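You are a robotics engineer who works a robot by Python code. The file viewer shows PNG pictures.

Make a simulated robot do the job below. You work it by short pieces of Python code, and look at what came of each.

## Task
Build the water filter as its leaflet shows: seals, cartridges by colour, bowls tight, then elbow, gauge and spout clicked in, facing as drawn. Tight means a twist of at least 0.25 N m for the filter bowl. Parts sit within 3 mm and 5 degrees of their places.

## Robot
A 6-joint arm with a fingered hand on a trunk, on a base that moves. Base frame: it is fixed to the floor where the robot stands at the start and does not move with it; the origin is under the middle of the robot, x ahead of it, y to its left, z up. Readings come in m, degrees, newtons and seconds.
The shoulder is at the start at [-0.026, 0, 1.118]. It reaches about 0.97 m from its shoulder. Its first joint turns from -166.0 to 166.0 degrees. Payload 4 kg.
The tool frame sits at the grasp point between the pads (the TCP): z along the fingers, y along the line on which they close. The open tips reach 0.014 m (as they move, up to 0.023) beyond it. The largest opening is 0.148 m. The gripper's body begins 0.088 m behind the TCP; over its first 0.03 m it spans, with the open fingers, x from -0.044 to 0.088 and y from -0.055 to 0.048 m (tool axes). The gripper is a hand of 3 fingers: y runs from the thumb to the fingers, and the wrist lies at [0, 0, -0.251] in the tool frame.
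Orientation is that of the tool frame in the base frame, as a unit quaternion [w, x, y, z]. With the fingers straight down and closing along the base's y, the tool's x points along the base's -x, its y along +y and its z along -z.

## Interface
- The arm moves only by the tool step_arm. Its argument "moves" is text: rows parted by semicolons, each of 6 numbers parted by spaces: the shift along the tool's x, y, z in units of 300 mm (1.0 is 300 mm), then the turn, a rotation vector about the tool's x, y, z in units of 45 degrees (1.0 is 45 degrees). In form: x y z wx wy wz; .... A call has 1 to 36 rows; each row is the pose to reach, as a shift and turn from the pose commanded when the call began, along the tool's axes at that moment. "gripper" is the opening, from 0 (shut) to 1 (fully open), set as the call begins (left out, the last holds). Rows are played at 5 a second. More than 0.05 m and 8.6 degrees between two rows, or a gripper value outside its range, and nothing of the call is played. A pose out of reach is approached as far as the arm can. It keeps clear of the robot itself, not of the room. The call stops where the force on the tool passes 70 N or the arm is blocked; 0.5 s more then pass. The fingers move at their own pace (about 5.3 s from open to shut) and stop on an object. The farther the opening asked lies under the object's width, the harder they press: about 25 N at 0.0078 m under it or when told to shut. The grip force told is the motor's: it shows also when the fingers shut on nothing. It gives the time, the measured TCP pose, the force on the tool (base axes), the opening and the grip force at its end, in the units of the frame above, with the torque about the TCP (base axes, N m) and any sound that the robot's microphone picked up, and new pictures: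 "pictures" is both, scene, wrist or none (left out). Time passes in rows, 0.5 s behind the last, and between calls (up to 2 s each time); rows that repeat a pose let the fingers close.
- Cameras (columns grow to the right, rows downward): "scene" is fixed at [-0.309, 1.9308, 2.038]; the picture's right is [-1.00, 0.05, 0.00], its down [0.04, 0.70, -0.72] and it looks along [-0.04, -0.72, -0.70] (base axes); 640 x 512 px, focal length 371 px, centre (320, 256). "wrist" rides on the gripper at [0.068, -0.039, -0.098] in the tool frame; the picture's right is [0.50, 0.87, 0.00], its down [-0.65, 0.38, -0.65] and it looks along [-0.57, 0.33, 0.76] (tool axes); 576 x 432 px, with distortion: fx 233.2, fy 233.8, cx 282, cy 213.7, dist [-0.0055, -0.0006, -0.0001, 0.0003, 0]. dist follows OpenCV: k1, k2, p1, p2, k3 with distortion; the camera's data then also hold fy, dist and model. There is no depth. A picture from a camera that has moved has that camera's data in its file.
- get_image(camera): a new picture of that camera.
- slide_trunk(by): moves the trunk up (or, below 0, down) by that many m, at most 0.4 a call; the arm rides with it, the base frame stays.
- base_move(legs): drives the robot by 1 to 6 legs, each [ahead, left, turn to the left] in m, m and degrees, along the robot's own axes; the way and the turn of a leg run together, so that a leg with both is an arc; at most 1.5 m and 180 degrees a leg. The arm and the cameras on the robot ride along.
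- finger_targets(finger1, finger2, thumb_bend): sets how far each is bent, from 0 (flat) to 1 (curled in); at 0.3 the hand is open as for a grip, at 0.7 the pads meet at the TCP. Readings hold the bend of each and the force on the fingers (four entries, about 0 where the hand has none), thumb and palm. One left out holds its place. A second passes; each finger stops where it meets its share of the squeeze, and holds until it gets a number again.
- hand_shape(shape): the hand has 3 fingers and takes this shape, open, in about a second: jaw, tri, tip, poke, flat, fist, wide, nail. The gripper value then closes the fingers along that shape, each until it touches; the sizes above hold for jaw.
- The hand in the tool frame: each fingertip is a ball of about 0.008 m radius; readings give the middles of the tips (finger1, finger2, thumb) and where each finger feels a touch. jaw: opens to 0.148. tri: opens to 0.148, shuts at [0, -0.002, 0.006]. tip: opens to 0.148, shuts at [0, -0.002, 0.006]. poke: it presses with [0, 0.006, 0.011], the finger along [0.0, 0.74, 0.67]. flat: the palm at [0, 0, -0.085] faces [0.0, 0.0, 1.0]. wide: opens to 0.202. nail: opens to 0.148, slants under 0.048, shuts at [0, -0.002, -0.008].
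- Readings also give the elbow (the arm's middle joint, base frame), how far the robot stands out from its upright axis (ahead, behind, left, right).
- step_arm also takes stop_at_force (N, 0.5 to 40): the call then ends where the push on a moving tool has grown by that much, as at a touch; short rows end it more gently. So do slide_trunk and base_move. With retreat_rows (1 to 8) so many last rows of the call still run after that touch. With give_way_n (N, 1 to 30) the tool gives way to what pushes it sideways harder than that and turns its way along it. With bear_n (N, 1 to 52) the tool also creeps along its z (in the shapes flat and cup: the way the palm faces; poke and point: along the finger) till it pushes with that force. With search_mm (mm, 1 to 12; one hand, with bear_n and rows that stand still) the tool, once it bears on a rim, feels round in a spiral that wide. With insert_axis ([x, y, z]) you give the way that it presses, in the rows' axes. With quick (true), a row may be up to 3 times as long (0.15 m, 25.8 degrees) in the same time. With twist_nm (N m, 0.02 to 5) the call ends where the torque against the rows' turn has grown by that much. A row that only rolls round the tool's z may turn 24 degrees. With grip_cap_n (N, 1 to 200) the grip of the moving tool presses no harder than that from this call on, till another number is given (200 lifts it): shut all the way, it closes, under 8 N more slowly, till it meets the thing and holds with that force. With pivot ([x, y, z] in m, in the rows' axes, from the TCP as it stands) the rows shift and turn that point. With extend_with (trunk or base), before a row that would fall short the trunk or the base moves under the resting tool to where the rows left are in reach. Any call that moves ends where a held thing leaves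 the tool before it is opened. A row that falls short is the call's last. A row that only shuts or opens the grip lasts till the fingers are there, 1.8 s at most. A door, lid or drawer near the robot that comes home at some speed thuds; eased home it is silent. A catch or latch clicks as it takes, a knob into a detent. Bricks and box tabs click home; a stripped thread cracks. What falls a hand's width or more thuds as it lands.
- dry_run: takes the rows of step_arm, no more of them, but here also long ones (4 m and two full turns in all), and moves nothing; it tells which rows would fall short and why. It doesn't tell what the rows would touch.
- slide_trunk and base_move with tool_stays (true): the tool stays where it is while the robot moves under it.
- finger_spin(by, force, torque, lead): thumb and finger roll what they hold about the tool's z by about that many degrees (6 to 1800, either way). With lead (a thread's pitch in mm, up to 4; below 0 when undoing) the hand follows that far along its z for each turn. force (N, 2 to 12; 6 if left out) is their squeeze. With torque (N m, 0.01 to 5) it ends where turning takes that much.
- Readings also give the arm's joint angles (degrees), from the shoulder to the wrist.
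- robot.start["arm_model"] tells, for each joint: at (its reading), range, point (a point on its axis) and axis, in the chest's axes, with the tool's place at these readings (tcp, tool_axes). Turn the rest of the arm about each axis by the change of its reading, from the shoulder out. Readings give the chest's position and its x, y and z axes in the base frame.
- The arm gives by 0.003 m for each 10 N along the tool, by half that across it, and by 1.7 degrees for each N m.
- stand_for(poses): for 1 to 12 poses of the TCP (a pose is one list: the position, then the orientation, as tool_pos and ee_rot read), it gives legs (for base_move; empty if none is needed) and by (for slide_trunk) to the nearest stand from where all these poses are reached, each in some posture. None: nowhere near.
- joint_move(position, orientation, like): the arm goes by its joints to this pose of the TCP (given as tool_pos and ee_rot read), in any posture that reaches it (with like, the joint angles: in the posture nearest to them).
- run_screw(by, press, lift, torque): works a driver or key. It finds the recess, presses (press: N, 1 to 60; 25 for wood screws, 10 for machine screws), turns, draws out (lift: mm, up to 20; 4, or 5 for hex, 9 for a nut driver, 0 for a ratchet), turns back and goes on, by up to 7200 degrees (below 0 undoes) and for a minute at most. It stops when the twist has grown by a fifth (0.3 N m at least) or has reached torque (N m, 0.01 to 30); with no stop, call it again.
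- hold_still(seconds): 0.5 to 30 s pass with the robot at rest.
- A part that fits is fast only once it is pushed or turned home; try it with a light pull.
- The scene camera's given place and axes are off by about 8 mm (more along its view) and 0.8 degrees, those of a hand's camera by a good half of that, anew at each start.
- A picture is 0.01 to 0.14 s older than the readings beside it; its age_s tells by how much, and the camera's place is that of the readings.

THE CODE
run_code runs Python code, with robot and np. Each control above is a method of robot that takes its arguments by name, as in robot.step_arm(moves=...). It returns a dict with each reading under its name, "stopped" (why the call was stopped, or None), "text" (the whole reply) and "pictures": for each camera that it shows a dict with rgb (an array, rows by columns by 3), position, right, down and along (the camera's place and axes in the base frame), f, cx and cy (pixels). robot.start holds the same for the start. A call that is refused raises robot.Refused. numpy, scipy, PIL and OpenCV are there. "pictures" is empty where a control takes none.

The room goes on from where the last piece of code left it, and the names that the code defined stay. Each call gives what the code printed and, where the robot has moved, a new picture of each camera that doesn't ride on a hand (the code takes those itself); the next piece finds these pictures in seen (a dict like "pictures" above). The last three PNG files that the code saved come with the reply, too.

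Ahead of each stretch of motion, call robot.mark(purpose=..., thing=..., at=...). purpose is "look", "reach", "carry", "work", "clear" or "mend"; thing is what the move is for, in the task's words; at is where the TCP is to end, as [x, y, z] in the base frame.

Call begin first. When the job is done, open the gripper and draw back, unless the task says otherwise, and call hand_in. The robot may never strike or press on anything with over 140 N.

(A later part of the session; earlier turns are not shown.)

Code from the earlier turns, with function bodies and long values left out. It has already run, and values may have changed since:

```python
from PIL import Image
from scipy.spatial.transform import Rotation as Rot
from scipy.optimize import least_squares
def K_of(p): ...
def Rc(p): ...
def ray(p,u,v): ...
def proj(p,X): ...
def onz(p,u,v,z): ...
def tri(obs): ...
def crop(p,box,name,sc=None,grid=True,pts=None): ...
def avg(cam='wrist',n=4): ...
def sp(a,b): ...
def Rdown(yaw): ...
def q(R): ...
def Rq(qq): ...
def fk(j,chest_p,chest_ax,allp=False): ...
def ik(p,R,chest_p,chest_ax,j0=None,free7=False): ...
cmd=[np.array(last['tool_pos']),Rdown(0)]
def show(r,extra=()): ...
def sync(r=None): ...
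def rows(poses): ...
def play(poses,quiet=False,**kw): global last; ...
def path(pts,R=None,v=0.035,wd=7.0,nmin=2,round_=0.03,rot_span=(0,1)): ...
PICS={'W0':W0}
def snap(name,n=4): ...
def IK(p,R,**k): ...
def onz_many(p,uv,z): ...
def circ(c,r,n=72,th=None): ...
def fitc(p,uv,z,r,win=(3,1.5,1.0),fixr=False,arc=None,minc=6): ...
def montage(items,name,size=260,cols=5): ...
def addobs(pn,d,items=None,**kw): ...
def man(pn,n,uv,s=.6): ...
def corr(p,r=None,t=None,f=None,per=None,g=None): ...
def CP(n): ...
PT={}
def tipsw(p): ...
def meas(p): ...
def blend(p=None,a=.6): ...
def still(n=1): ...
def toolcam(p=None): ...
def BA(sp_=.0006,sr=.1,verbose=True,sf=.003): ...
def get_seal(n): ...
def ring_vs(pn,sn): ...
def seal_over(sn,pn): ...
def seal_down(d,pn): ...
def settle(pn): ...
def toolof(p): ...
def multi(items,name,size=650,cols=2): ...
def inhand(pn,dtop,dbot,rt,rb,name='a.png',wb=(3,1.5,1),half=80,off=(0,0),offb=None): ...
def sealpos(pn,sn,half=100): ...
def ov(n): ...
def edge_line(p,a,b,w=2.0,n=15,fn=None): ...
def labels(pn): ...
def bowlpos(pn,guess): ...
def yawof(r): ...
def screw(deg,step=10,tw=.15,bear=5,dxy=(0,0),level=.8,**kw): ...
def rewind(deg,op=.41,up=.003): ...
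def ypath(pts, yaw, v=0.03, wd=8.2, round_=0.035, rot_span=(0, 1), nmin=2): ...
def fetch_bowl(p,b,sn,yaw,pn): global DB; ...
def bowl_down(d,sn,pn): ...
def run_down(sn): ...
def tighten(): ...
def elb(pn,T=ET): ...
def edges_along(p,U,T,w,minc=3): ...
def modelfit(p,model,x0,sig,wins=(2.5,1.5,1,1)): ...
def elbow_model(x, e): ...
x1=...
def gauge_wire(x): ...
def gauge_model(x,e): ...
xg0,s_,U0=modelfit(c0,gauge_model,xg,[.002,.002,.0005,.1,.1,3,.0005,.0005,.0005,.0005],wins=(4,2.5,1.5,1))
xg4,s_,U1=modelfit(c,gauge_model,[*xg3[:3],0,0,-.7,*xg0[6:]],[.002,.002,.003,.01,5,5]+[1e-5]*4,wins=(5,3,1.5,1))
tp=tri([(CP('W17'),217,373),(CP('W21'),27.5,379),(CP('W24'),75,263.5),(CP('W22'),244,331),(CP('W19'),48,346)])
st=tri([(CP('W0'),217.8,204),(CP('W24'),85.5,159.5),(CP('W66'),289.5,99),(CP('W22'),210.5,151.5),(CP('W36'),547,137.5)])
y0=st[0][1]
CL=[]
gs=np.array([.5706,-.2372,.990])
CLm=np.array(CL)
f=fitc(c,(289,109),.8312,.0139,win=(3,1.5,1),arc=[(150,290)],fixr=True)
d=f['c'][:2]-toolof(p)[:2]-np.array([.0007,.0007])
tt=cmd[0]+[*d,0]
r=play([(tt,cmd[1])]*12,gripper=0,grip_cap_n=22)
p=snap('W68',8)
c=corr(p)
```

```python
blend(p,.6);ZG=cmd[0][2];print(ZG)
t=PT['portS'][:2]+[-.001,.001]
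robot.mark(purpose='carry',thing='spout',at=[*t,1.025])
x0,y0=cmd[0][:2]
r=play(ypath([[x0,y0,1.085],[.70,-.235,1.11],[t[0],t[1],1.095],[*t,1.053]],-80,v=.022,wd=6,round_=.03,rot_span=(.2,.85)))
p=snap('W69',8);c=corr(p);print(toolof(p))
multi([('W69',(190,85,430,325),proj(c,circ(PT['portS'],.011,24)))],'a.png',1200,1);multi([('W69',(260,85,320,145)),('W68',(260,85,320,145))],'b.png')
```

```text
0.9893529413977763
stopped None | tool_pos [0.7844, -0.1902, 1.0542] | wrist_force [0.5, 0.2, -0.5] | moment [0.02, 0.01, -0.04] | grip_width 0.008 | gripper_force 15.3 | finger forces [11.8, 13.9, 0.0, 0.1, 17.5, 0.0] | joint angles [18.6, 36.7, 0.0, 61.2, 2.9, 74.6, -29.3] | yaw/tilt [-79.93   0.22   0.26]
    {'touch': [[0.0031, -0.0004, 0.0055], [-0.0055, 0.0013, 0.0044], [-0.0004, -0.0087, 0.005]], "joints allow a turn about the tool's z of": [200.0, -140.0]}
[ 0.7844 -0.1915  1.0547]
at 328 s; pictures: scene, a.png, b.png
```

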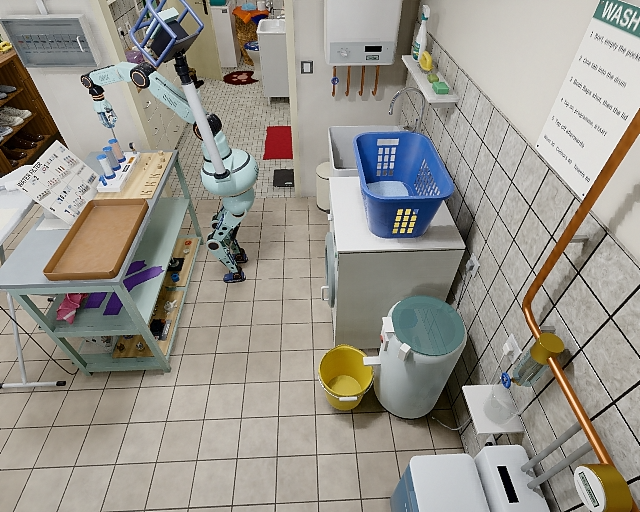

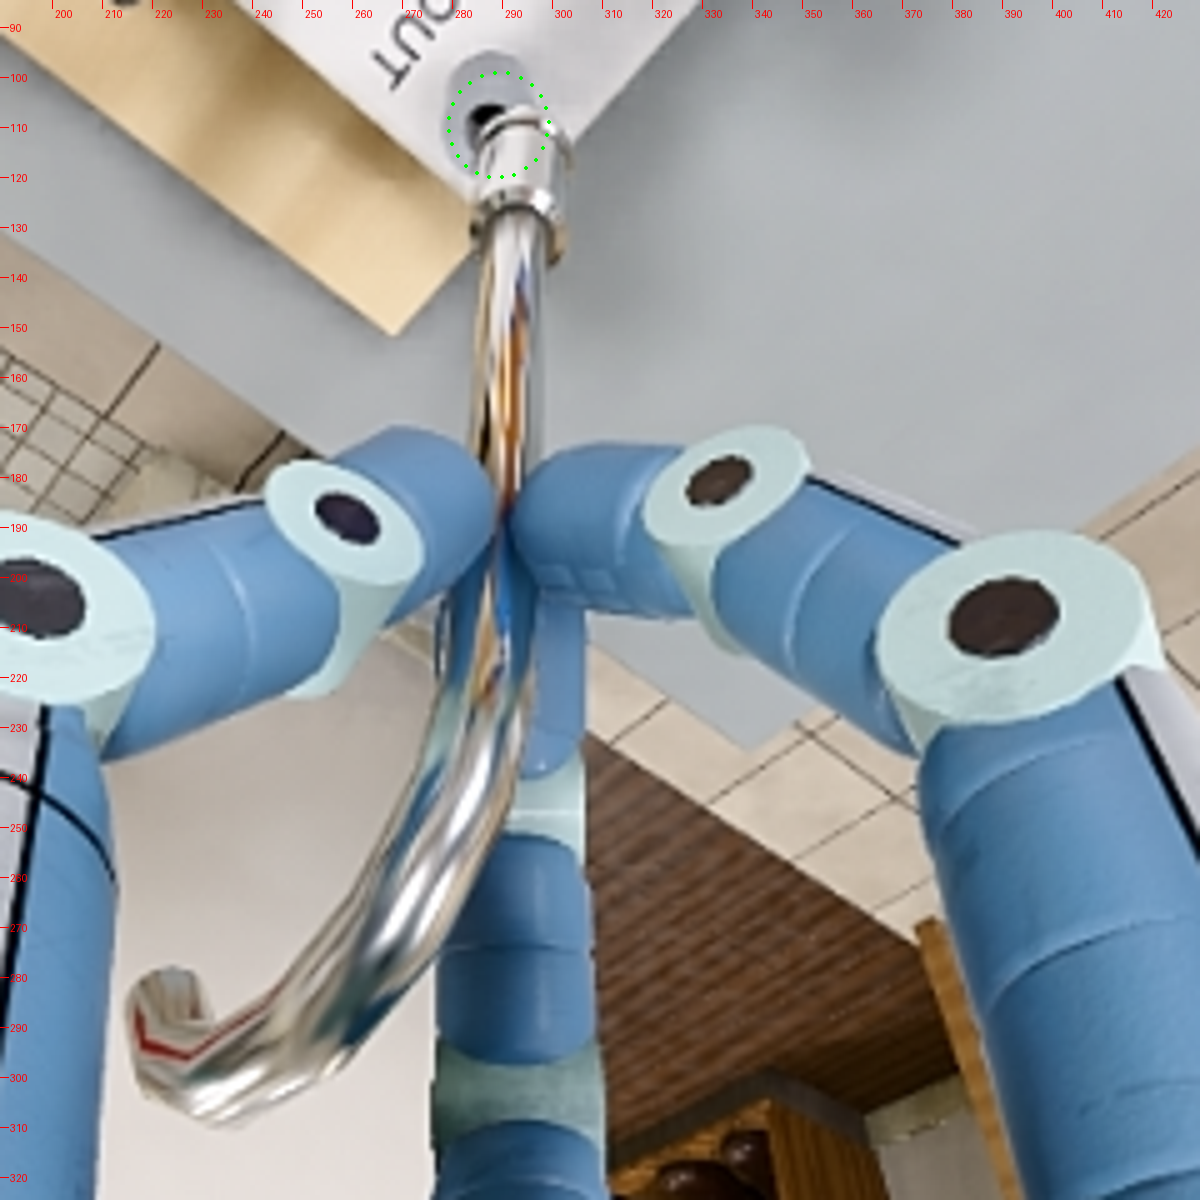

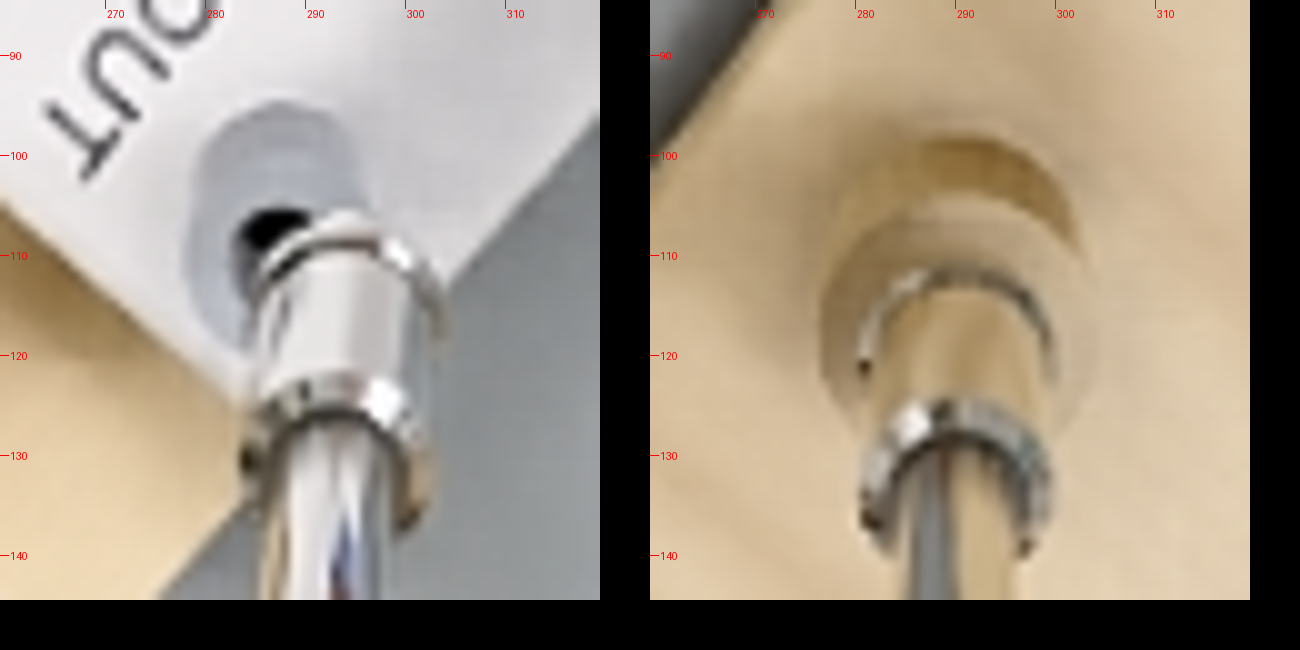

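```python
p68=PICS['W68'];c68=corr(p68)
f=fitc(c68,(290,111),.8312,.0139,win=(3,1.5,1),arc=[(150,290)],fixr=True);ST=f['c'];uv0=proj(c68,[*ST[:2],.857])[0];print(ST,uv0)
DC=toolof(p68)[2]-.857
def spout_pose(pn,duv,utube,gt,uvtip):
    p=PICS[pn];c=corr(p);m=toolof(p);Rt=p['tool'][1]
    A=onz(c,*(uv0+duv),m[2]-DC)
    fw=np.r_[c['along'][:2],0];fw/=np.linalg.norm(fw);rt=np.r_[c['right'][:2],0];rt/=np.linalg.norm(rt)
    G=m+Rt.apply([*gt,.005])+.001*fw;G=G+(G-A)*(.015/.126)
    u=proj(c,G)[0];G=G+rt*(utube-u[0])/233*((G-c['position'])@c['along']);print('  grip px',u)
    ax=(G-A)/np.linalg.norm(G-A);Rtilt=Rot.from_rotvec(np.cross([0,0,1],ax))
    f=lambda y:np.r_[proj(c,A+Rtilt.apply([y[1]*np.cos(np.radians(y[0])),y[1]*np.sin(np.radians(y[0])),y[2]]))[0]-uvtip,(y[1]-.0592)/.001,(y[2]-.1577)/.002]
    s=least_squares(f,[np.degrees(np.arctan2(fw[1],fw[0]))-40,.0592,.1577],x_scale=[1,.001,.001])
    print(pn,'collar',A,'tilt',np.degrees(Rtilt.as_rotvec()).round(2),'yaw,r,h',s.x);return A,ax,Rtilt,s.x[0]
spout_pose('W68',np.zeros(2),289,(-.0003,-.002),(224,286.5))
A,ax,Rti,yw=spout_pose('W69',np.array([3.9,-3.6]),286.8,(-.0011,-.0028),(221.8,283.3))
fp=fitc(c,(287.5,104),.871,.011,win=(2,1,1),arc=[(60,200)],minc=2,fixr=True);print('port foot',fp['c'],fp['inl'],onz(c,287.7,110,.8894),'stem tip',A-ax*.021)
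```

```text
[ 0.5712 -0.2364  0.8312] [290.317  120.4266]
  grip px [291.1924 212.0019]
W68 collar [ 0.5712 -0.2364  0.857 ] tilt [ 1.68  0.31 -0.  ] yaw,r,h [-0.3923  0.0593  0.158 ]
  grip px [287.6406 214.2001]
W69 collar [ 0.7867 -0.1867  0.9233] tilt [ 3.31 -2.04  0.  ] yaw,r,h [-90.8375   0.0592   0.1579]
port foot [ 0.7851 -0.1935  0.871 ] 0.8571428571428571 [ 0.7848 -0.1934  0.8894] stem tip [ 0.7874 -0.1855  0.9023]
at 328 s; pictures: none, as the robot has not moved
```

```python
m=toolof(p);tip=A-ax*.021;Cc=Rot.from_euler('z',-90.7-yw,degrees=True)*Rti.inv()
new=np.array([.785,-.1935,.894])+Cc.apply(m-tip);cmd[0]=m.copy()
r=play(path([new],Cc*cmd[1],v=.004,wd=1.5))
p=snap('W70',8);c=corr(p);print(toolof(p),new)
fp=fitc(c,proj(c,[*PT['portS'][:2],.871])[0],.871,.011,win=(3,1.5,1),arc=[(60,200)],minc=2,fixr=True);print('port foot',fp['c'],fp['inl'])
A,ax,Rti,yw=spout_pose('W70',np.array([3.9,-3.6]),286.8,(-.0011,-.0028),(221.8,283.3));print(A-ax*.021)
multi([('W70',(260,85,320,145)),('W69',(260,85,320,145)),('W70',(200,195,320,315)),('W69',(200,195,320,315))],'b.png')
```

```text
stopped None | tool_pos [0.788, -0.1888, 1.0463] | wrist_force [0.0, 0.0, -1.4] | moment [0.01, 0.04, 0.0] | grip_width 0.0083 | gripper_force 15.2 | finger forces [11.5, 13.8, 0.0, 0.0, 17.1, 0.1] | joint angles [16.8, 38.3, 0.0, 59.4, -1.5, 75.7, -26.3] | yaw/tilt [-79.78  -2.94  -2.62]
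    {'touch': [[0.0028, -0.0005, 0.0049], [-0.0041, 0.0009, 0.0051], [0.0002, -0.0085, 0.0051]], "joints allow a turn about the tool's z of": [190.0, -140.0]}
[ 0.7874 -0.189   1.0449] [ 0.7874 -0.1906  1.0465]
port foot [ 0.7852 -0.1913  0.871 ] 0.9142857142857143
  grip px [287.1675 214.0142]
W70 collar [ 0.7849 -0.1924  0.9135] tilt [-0.26  0.09  0.  ] yaw,r,h [-90.7884   0.0592   0.1579]
[ 0.7848 -0.1925  0.8925]
at 329 s; pictures: scene, b.png
```

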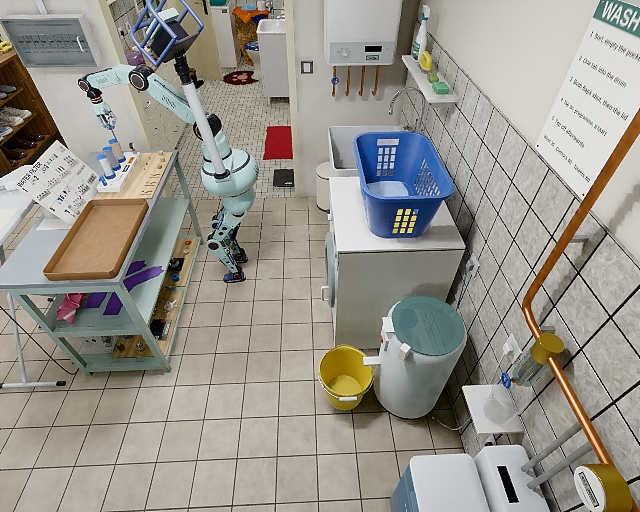

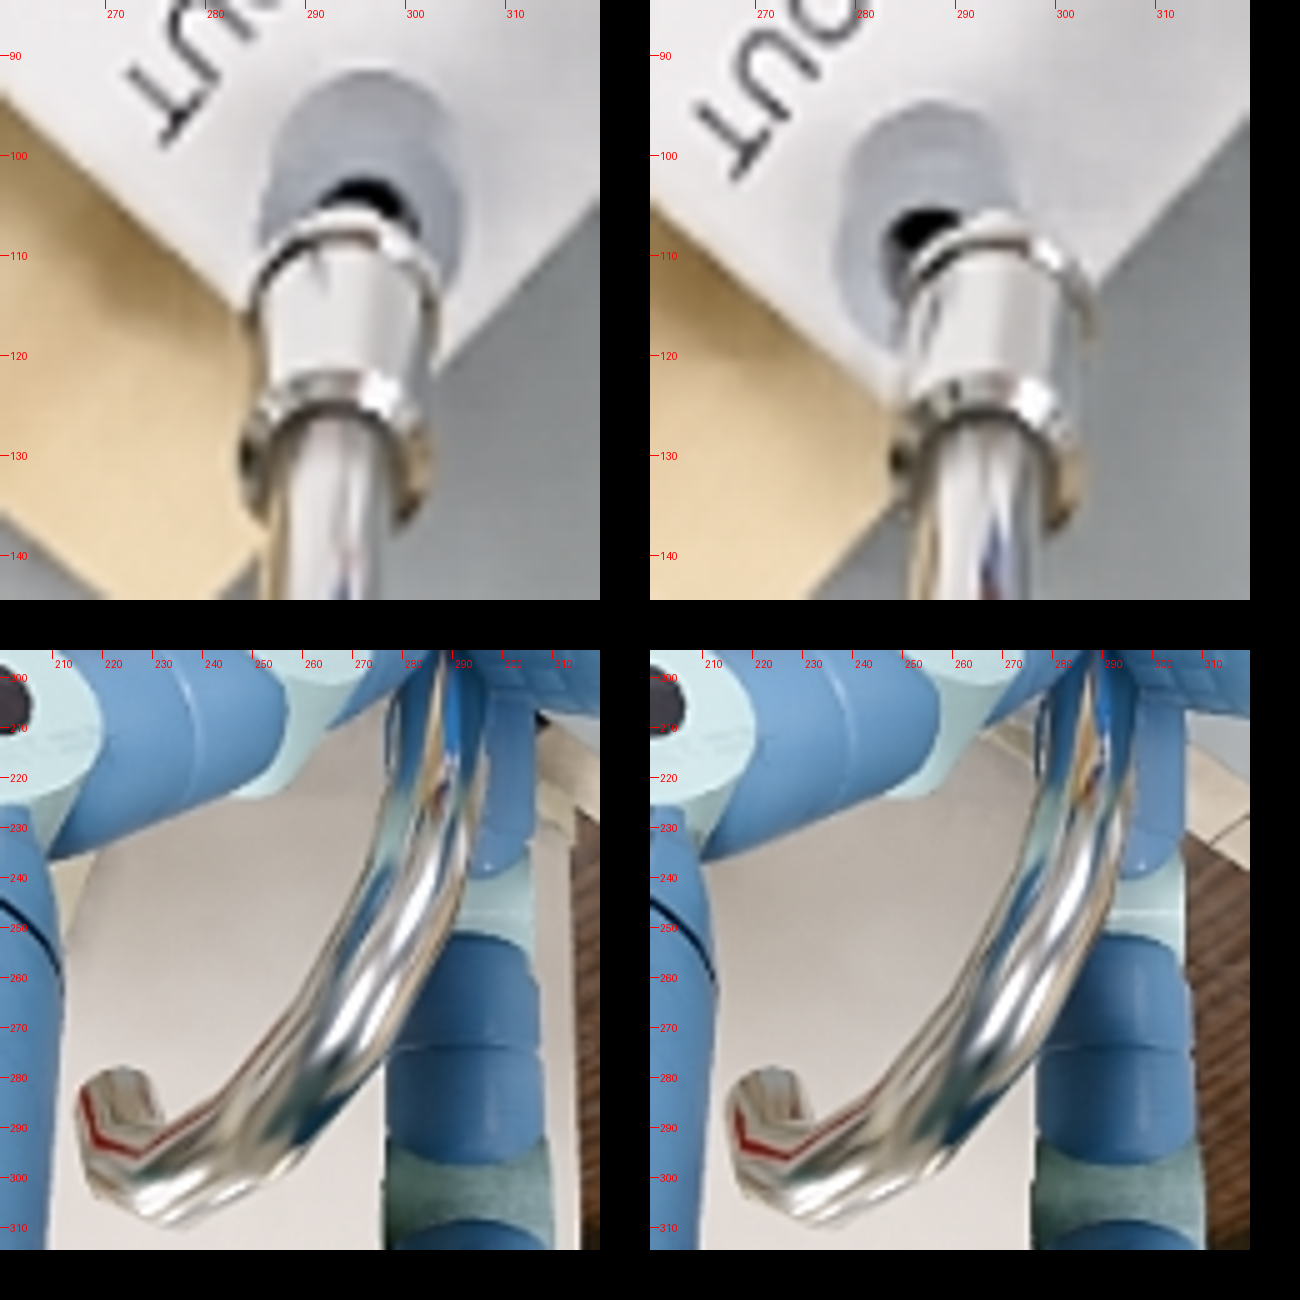

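```python
t=cmd[0][:2]+[.001,.0008];cmd[0][2]=1.046
robot.mark(purpose='work',thing='spout',at=[*t,1.025])
r=play([(np.array([*t,z]),cmd[1]) for z in(1.045,1.0425,1.040,1.037,1.034,1.031)],stop_at_force=3)
p=snap('W71',8);c=corr(p);print(toolof(p))
fp=fitc(c,proj(c,[*PT['portS'][:2],.871])[0],.871,.011,win=(3,1.5,1),arc=[(60,200)],minc=2,fixr=True);print('port foot',fp['c'],fp['inl'])
multi([('W71',(260,85,320,145)),('W70',(260,85,320,145)),('W71',(200,195,320,315)),('W70',(200,195,320,315))],'b.png')
```

```text
stopped None | tool_pos [0.7884, -0.1893, 1.0308] | wrist_force [-0.5, 0.7, -1.3] | moment [0.01, 0.03, -0.01] | grip_width 0.0082 | gripper_force 22.0 | finger forces [16.0, 19.0, 0.1, 0.1, 22.5, 0.0] | joint angles [16.7, 39.1, 0.0, 60.6, -1.5, 73.7, -26.1] | yaw/tilt [-79.78  -2.94  -2.62]
    {'touch': [[0.0034, -0.0005, 0.0053], [-0.0038, 0.0009, 0.0056], [-0.0006, -0.0074, 0.0054]], "joints allow a turn about the tool's z of": [190.0, -140.0]}
[ 0.7873 -0.1881  1.0308]
port foot [ 0.7841 -0.1914  0.871 ] 0.9428571428571428
at 332 s; pictures: scene, b.png
```

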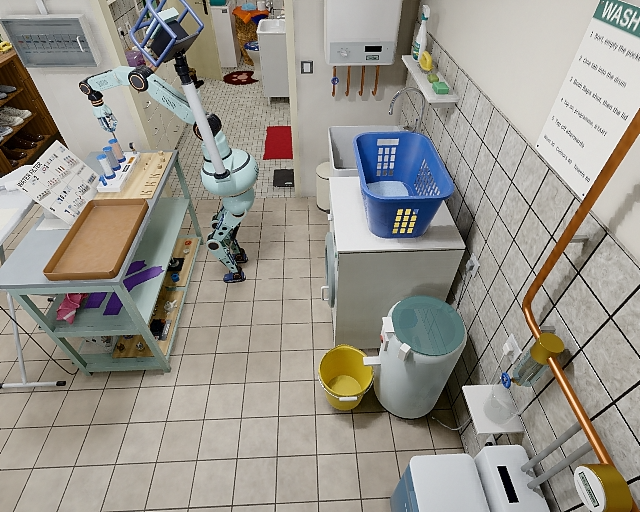

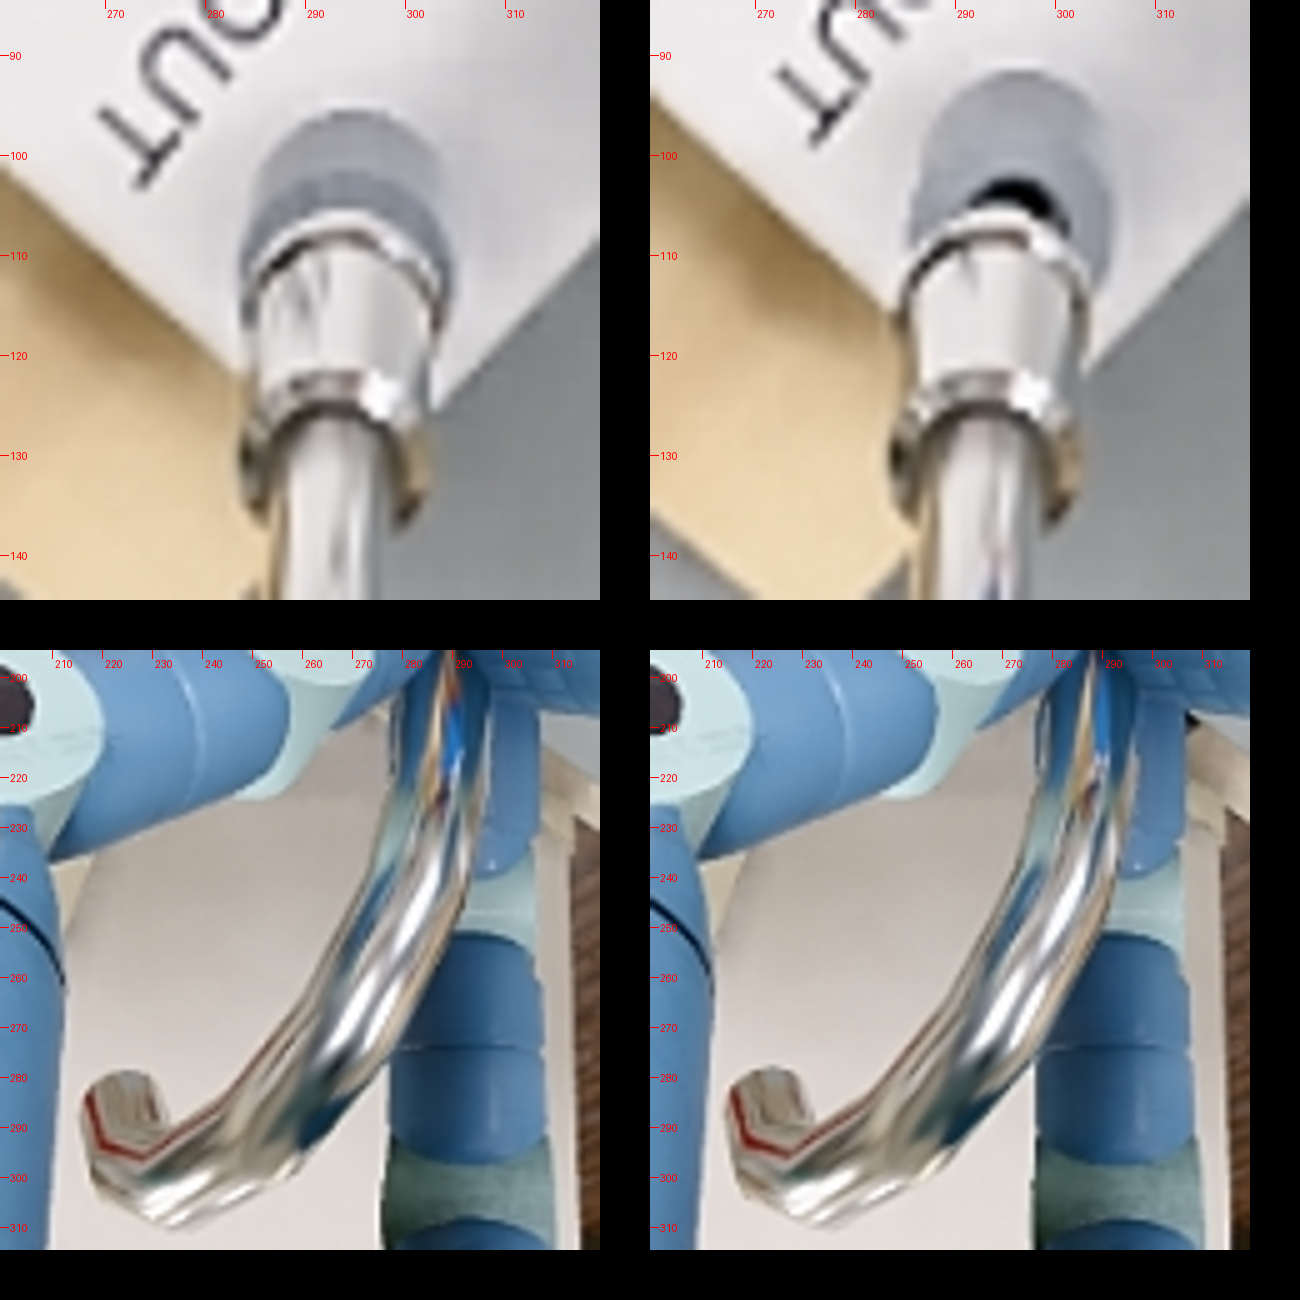

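```python
spout_pose('W71',np.array([3.6,-4.2]),287.3,(-.0009,-.0026),(223,283.6))
r=play([(np.array([*t,z]),cmd[1]) for z in(1.029,1.0265,1.024,1.022,1.020)],stop_at_force=17)
if 'snap' in str(r.get('heard','')):
    zc=r['tool_pos'][2]
    r=play([(np.array([*t,z]),cmd[1]) for z in(1.0235,1.0262,1.0272,1.0272,1.0272)])
p=snap('W72',8);print(toolof(p))
multi([('W72',(260,85,320,145)),('W71',(260,85,320,145)),('W72',(200,195,320,315)),('W71',(200,195,320,315))],'b.png')
```

```text
grip px [287.9317 214.0021]
W71 collar [ 0.7842 -0.1913  0.8994] tilt [-0.21  0.37  0.  ] yaw,r,h [-90.4524   0.0592   0.1579]
stopped None | tool_pos [0.789, -0.1894, 1.0248] | wrist_force [-1.5, -3.2, 8.5] | moment [-0.02, 0.02, 0.03] | grip_width 0.0081 | gripper_force 21.7 | finger forces [15.8, 20.8, 0.1, 0.1, 25.6, 0.1] | joint angles [16.6, 39.4, 0.0, 61.1, -1.7, 72.9, -26.0] | yaw/tilt [-79.78  -2.94  -2.62]
    {'touch': [[0.0031, 0.0006, 0.0054], [-0.0042, -0.0005, 0.0054], [0.0, -0.0079, 0.0045]], "joints allow a turn about the tool's z of": [190.0, -140.0], 'heard': 'snap'}
stopped None | tool_pos [0.789, -0.1901, 1.0257] | wrist_force [-0.1, -2.7, -6.3] | moment [-0.02, -0.05, 0.03] | grip_width 0.0089 | gripper_force 21.9 | finger forces [14.8, 20.1, 0.1, 0.0, 23.6, 0.0] | joint angles [16.7, 39.2, 0.0, 61.2, -1.5, 73.1, -26.1] | yaw/tilt [-79.71  -2.76  -2.77]
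    {'mean force': [-0.83, -2.03, -4.44], 'touch': [[0.0029, -0.0004, 0.0052], [-0.0042, 0.0002, 0.0054], [-0.0006, -0.0081, 0.0046]], "joints allow a turn about the tool's z of": [190.0, -140.0]}
[ 0.7888 -0.1897  1.0244]
at 335 s; pictures: scene, b.png
```

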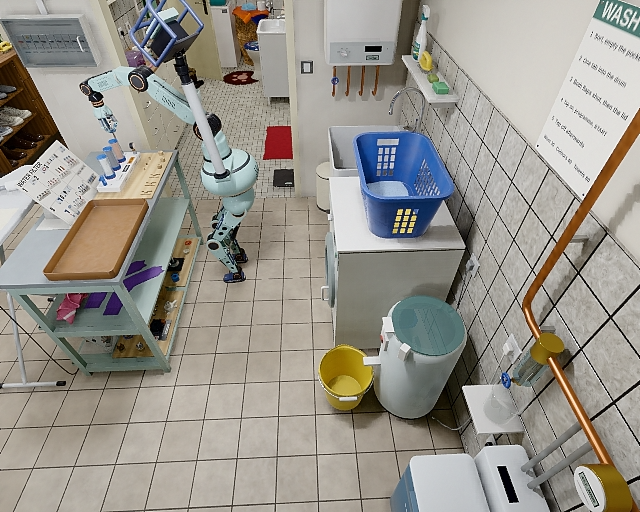

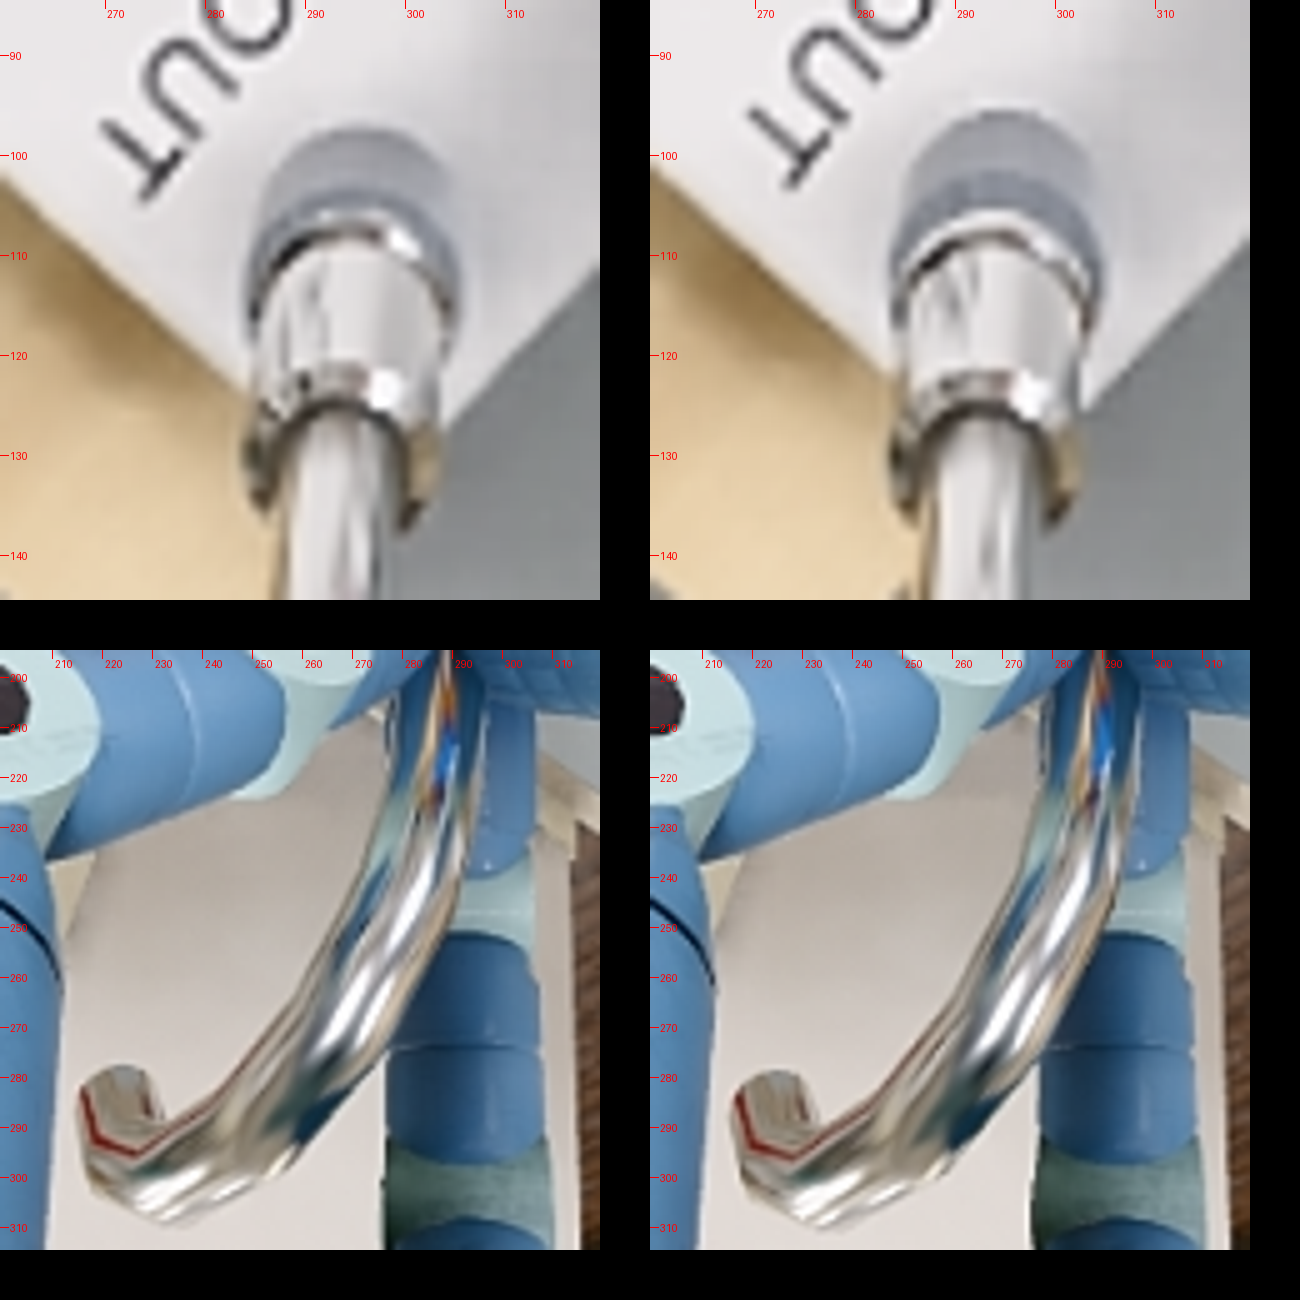

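```python
robot.mark(purpose='clear',thing='spout',at=[.60,-.05,1.12])
t3=t+[-.0005,-.0008]
r=play([(np.array([*t3,1.0255]),cmd[1])]*7+[(np.array([*t3,z]),cmd[1]) for z in(1.032,1.046,1.066,1.088,1.105,1.115)],gripper=0.42)
p=snap('W73',6)
r=play(ypath([[t3[0]-.03,t3[1]+.02,1.128],[.60,-.05,1.12]],-30,v=.025),gripper=1.0)
p=snap('W74',8)
crop(p,(0,0,576,432),'a.png',2)
Image.fromarray(p['rgb']).crop((130,110,450,320)).rotate(180).resize((1440,945),Image.LANCZOS).save('b.png')
crop(PICS['W73'],(200,50,380,230),'c.png',6)
```

```text
stopped None | tool_pos [0.7878, -0.1885, 1.1141] | wrist_force [0.0, 1.0, 0.8] | moment [0.03, -0.02, 0.02] | grip_width 0.0634 | gripper_force 0.0 | finger forces [0.1, 0.0, 0.0, 0.1, 0.0, 0.0] | joint angles [17.0, 37.4, 0.0, 49.9, -1.4, 86.0, -26.8] | yaw/tilt [-79.71  -2.94  -2.62]
    {"joints allow a turn about the tool's z of": [200.0, -140.0]}
stopped None | tool_pos [0.6014, -0.0504, 1.1196] | wrist_force [0.3, -1.0, 0.0] | moment [-0.03, 0.02, -0.02] | grip_width 0.1469 | gripper_force 0.0 | finger forces [0.0, 0.1, 0.1, 0.1, 0.0, 0.0] | joint angles [7.6, 0.5, 0.0, 106.9, 1.2, 64.4, -67.9] | yaw/tilt [-30.13  -0.16   0.28]
    {"joints allow a turn about the tool's z of": [240.0, -100.0]}
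at 341 s; pictures: scene, a.png, b.png, c.png
```

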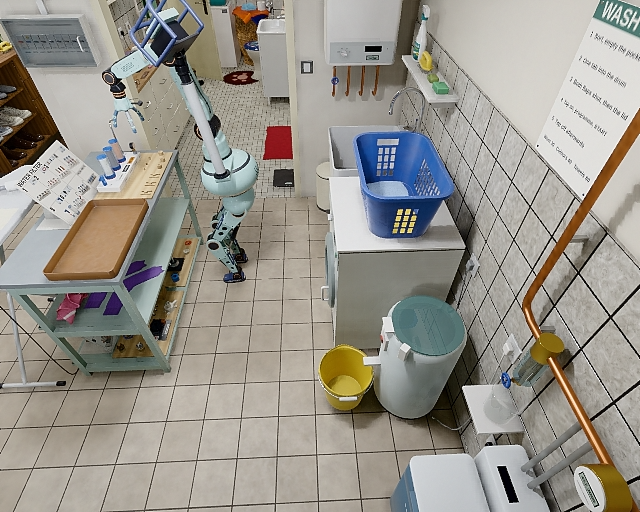

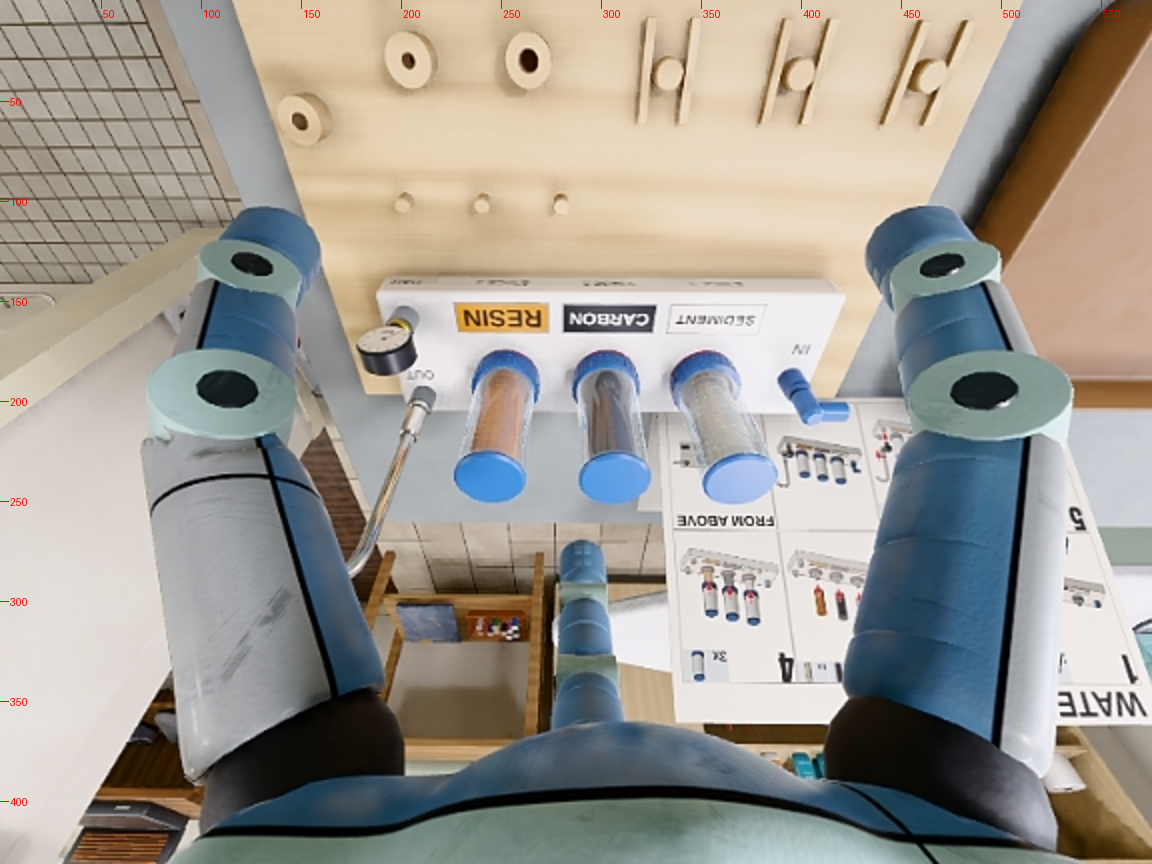

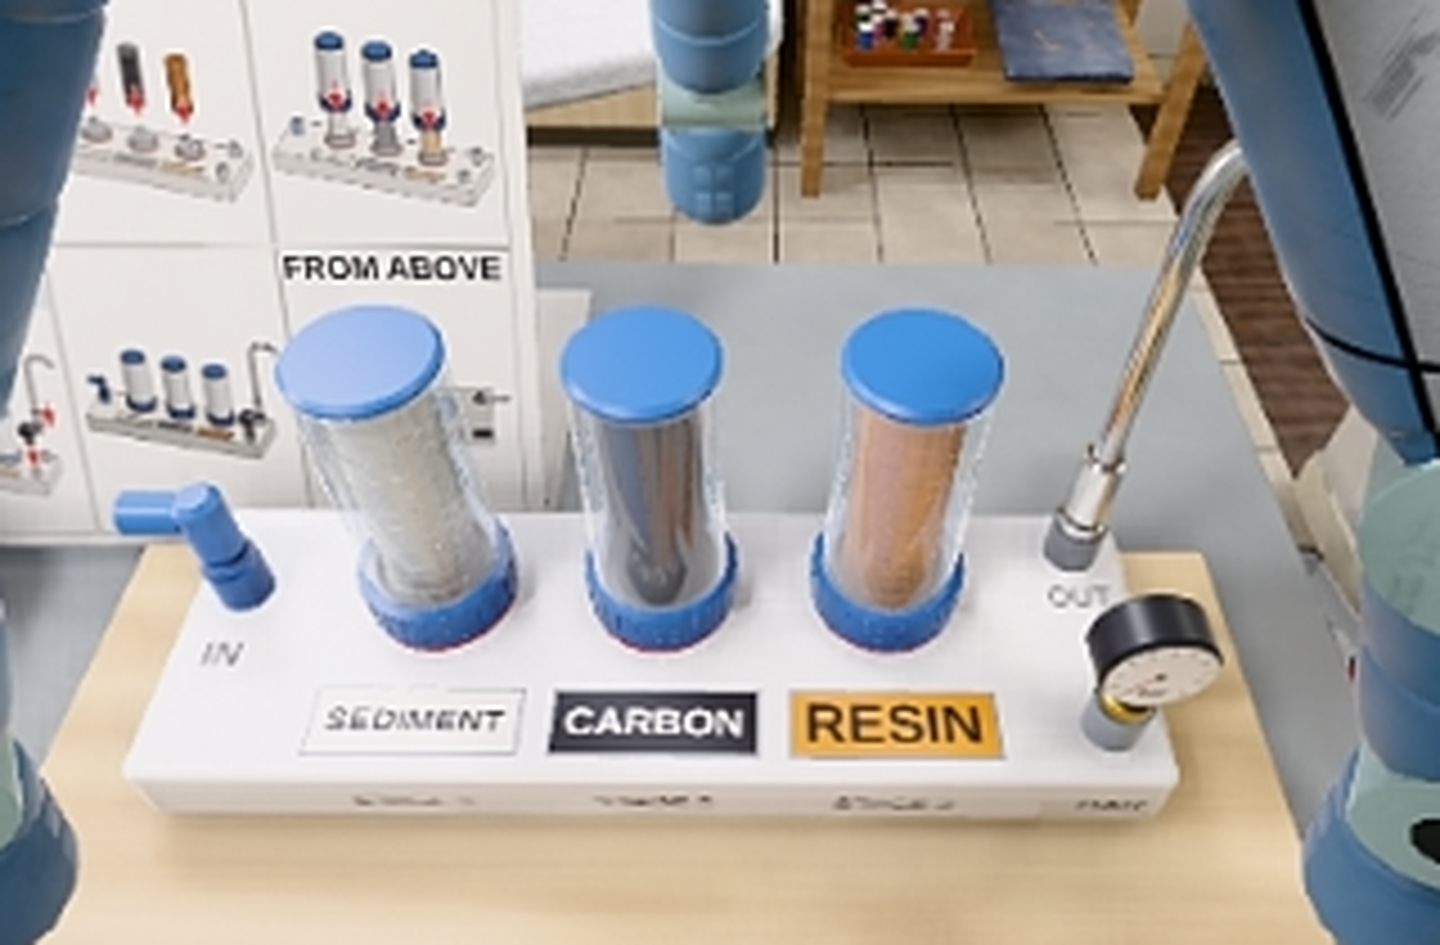

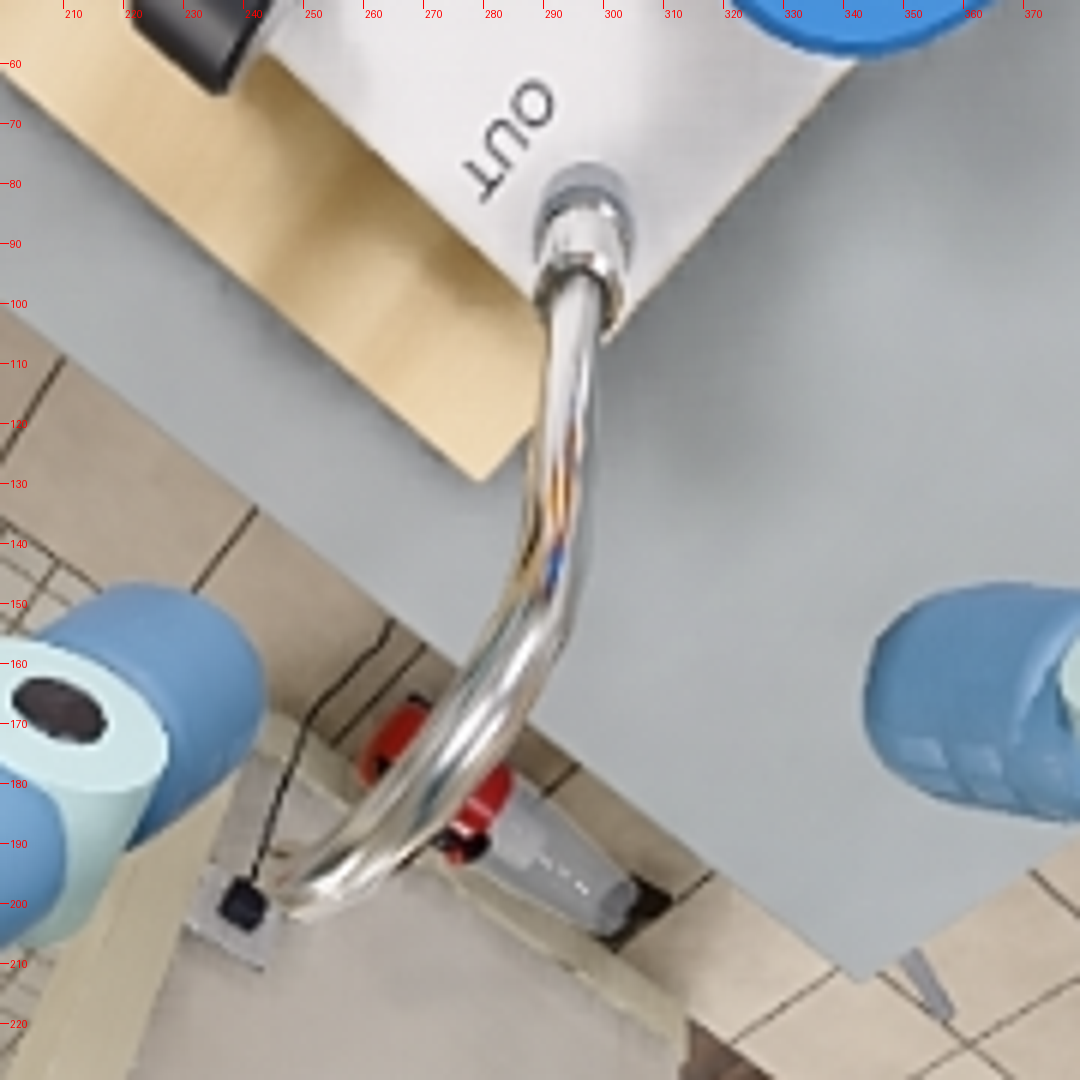

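```python
T=tri([(corr(PICS['W72']),222,282.8),(corr(PICS['W73']),247.5,196.5)]);d=T[0]-PT['portS'];print('spout',T,np.degrees(np.arctan2(d[1],d[0])))
c=corr(PICS['W57']);print('elbow',modelfit(c,elbow_model,[*PT['portE'][:2],.929,0,0,-.7,*x1[6:]],[.003,.003,.002,3,1,5]+[1e-5]*6,wins=(4,2.5,1.5,1))[0][:6])
c=corr(PICS['W65']);print('gauge',modelfit(c,gauge_model,[*xg4[:3],0,0,-.7,*xg0[6:]],[.003,.003,.003,.01,5,5]+[1e-5]*4,wins=(4,2.5,1.5,1))[0][:6])
c=corr(PICS['W74'])
for n in('spig1','spig2','spig3'):
    f=fitc(c,proj(c,[*PT[n][:2],.997])[0],.997,.0255,win=(3,1.5,1));o,r_=ray(c,*f['uv']);s_=((PT[n][:2]-o[:2])@r_[:2])/(r_[:2]@r_[:2]);print(n,o+s_*r_)
```

```text
spout (array([ 0.7878, -0.2569,  1.0475]), [[0.2, 0.0], [-0.1, -0.0]]) -88.36404539243196
elbow [ 0.7667  0.1447  0.9283 -0.1732  0.2717 -0.6844]
gauge [ 0.7053 -0.1908  0.9214 -0.      0.4915  1.4235]
spig1 [0.7668 0.0642 0.9954]
spig2 [ 0.7658 -0.0243  0.9967]
spig3 [ 0.7649 -0.1126  0.9964]
at 341 s; pictures: none, as the robot has not moved
```

Request:
hand_in()

```text
Handed in.
```

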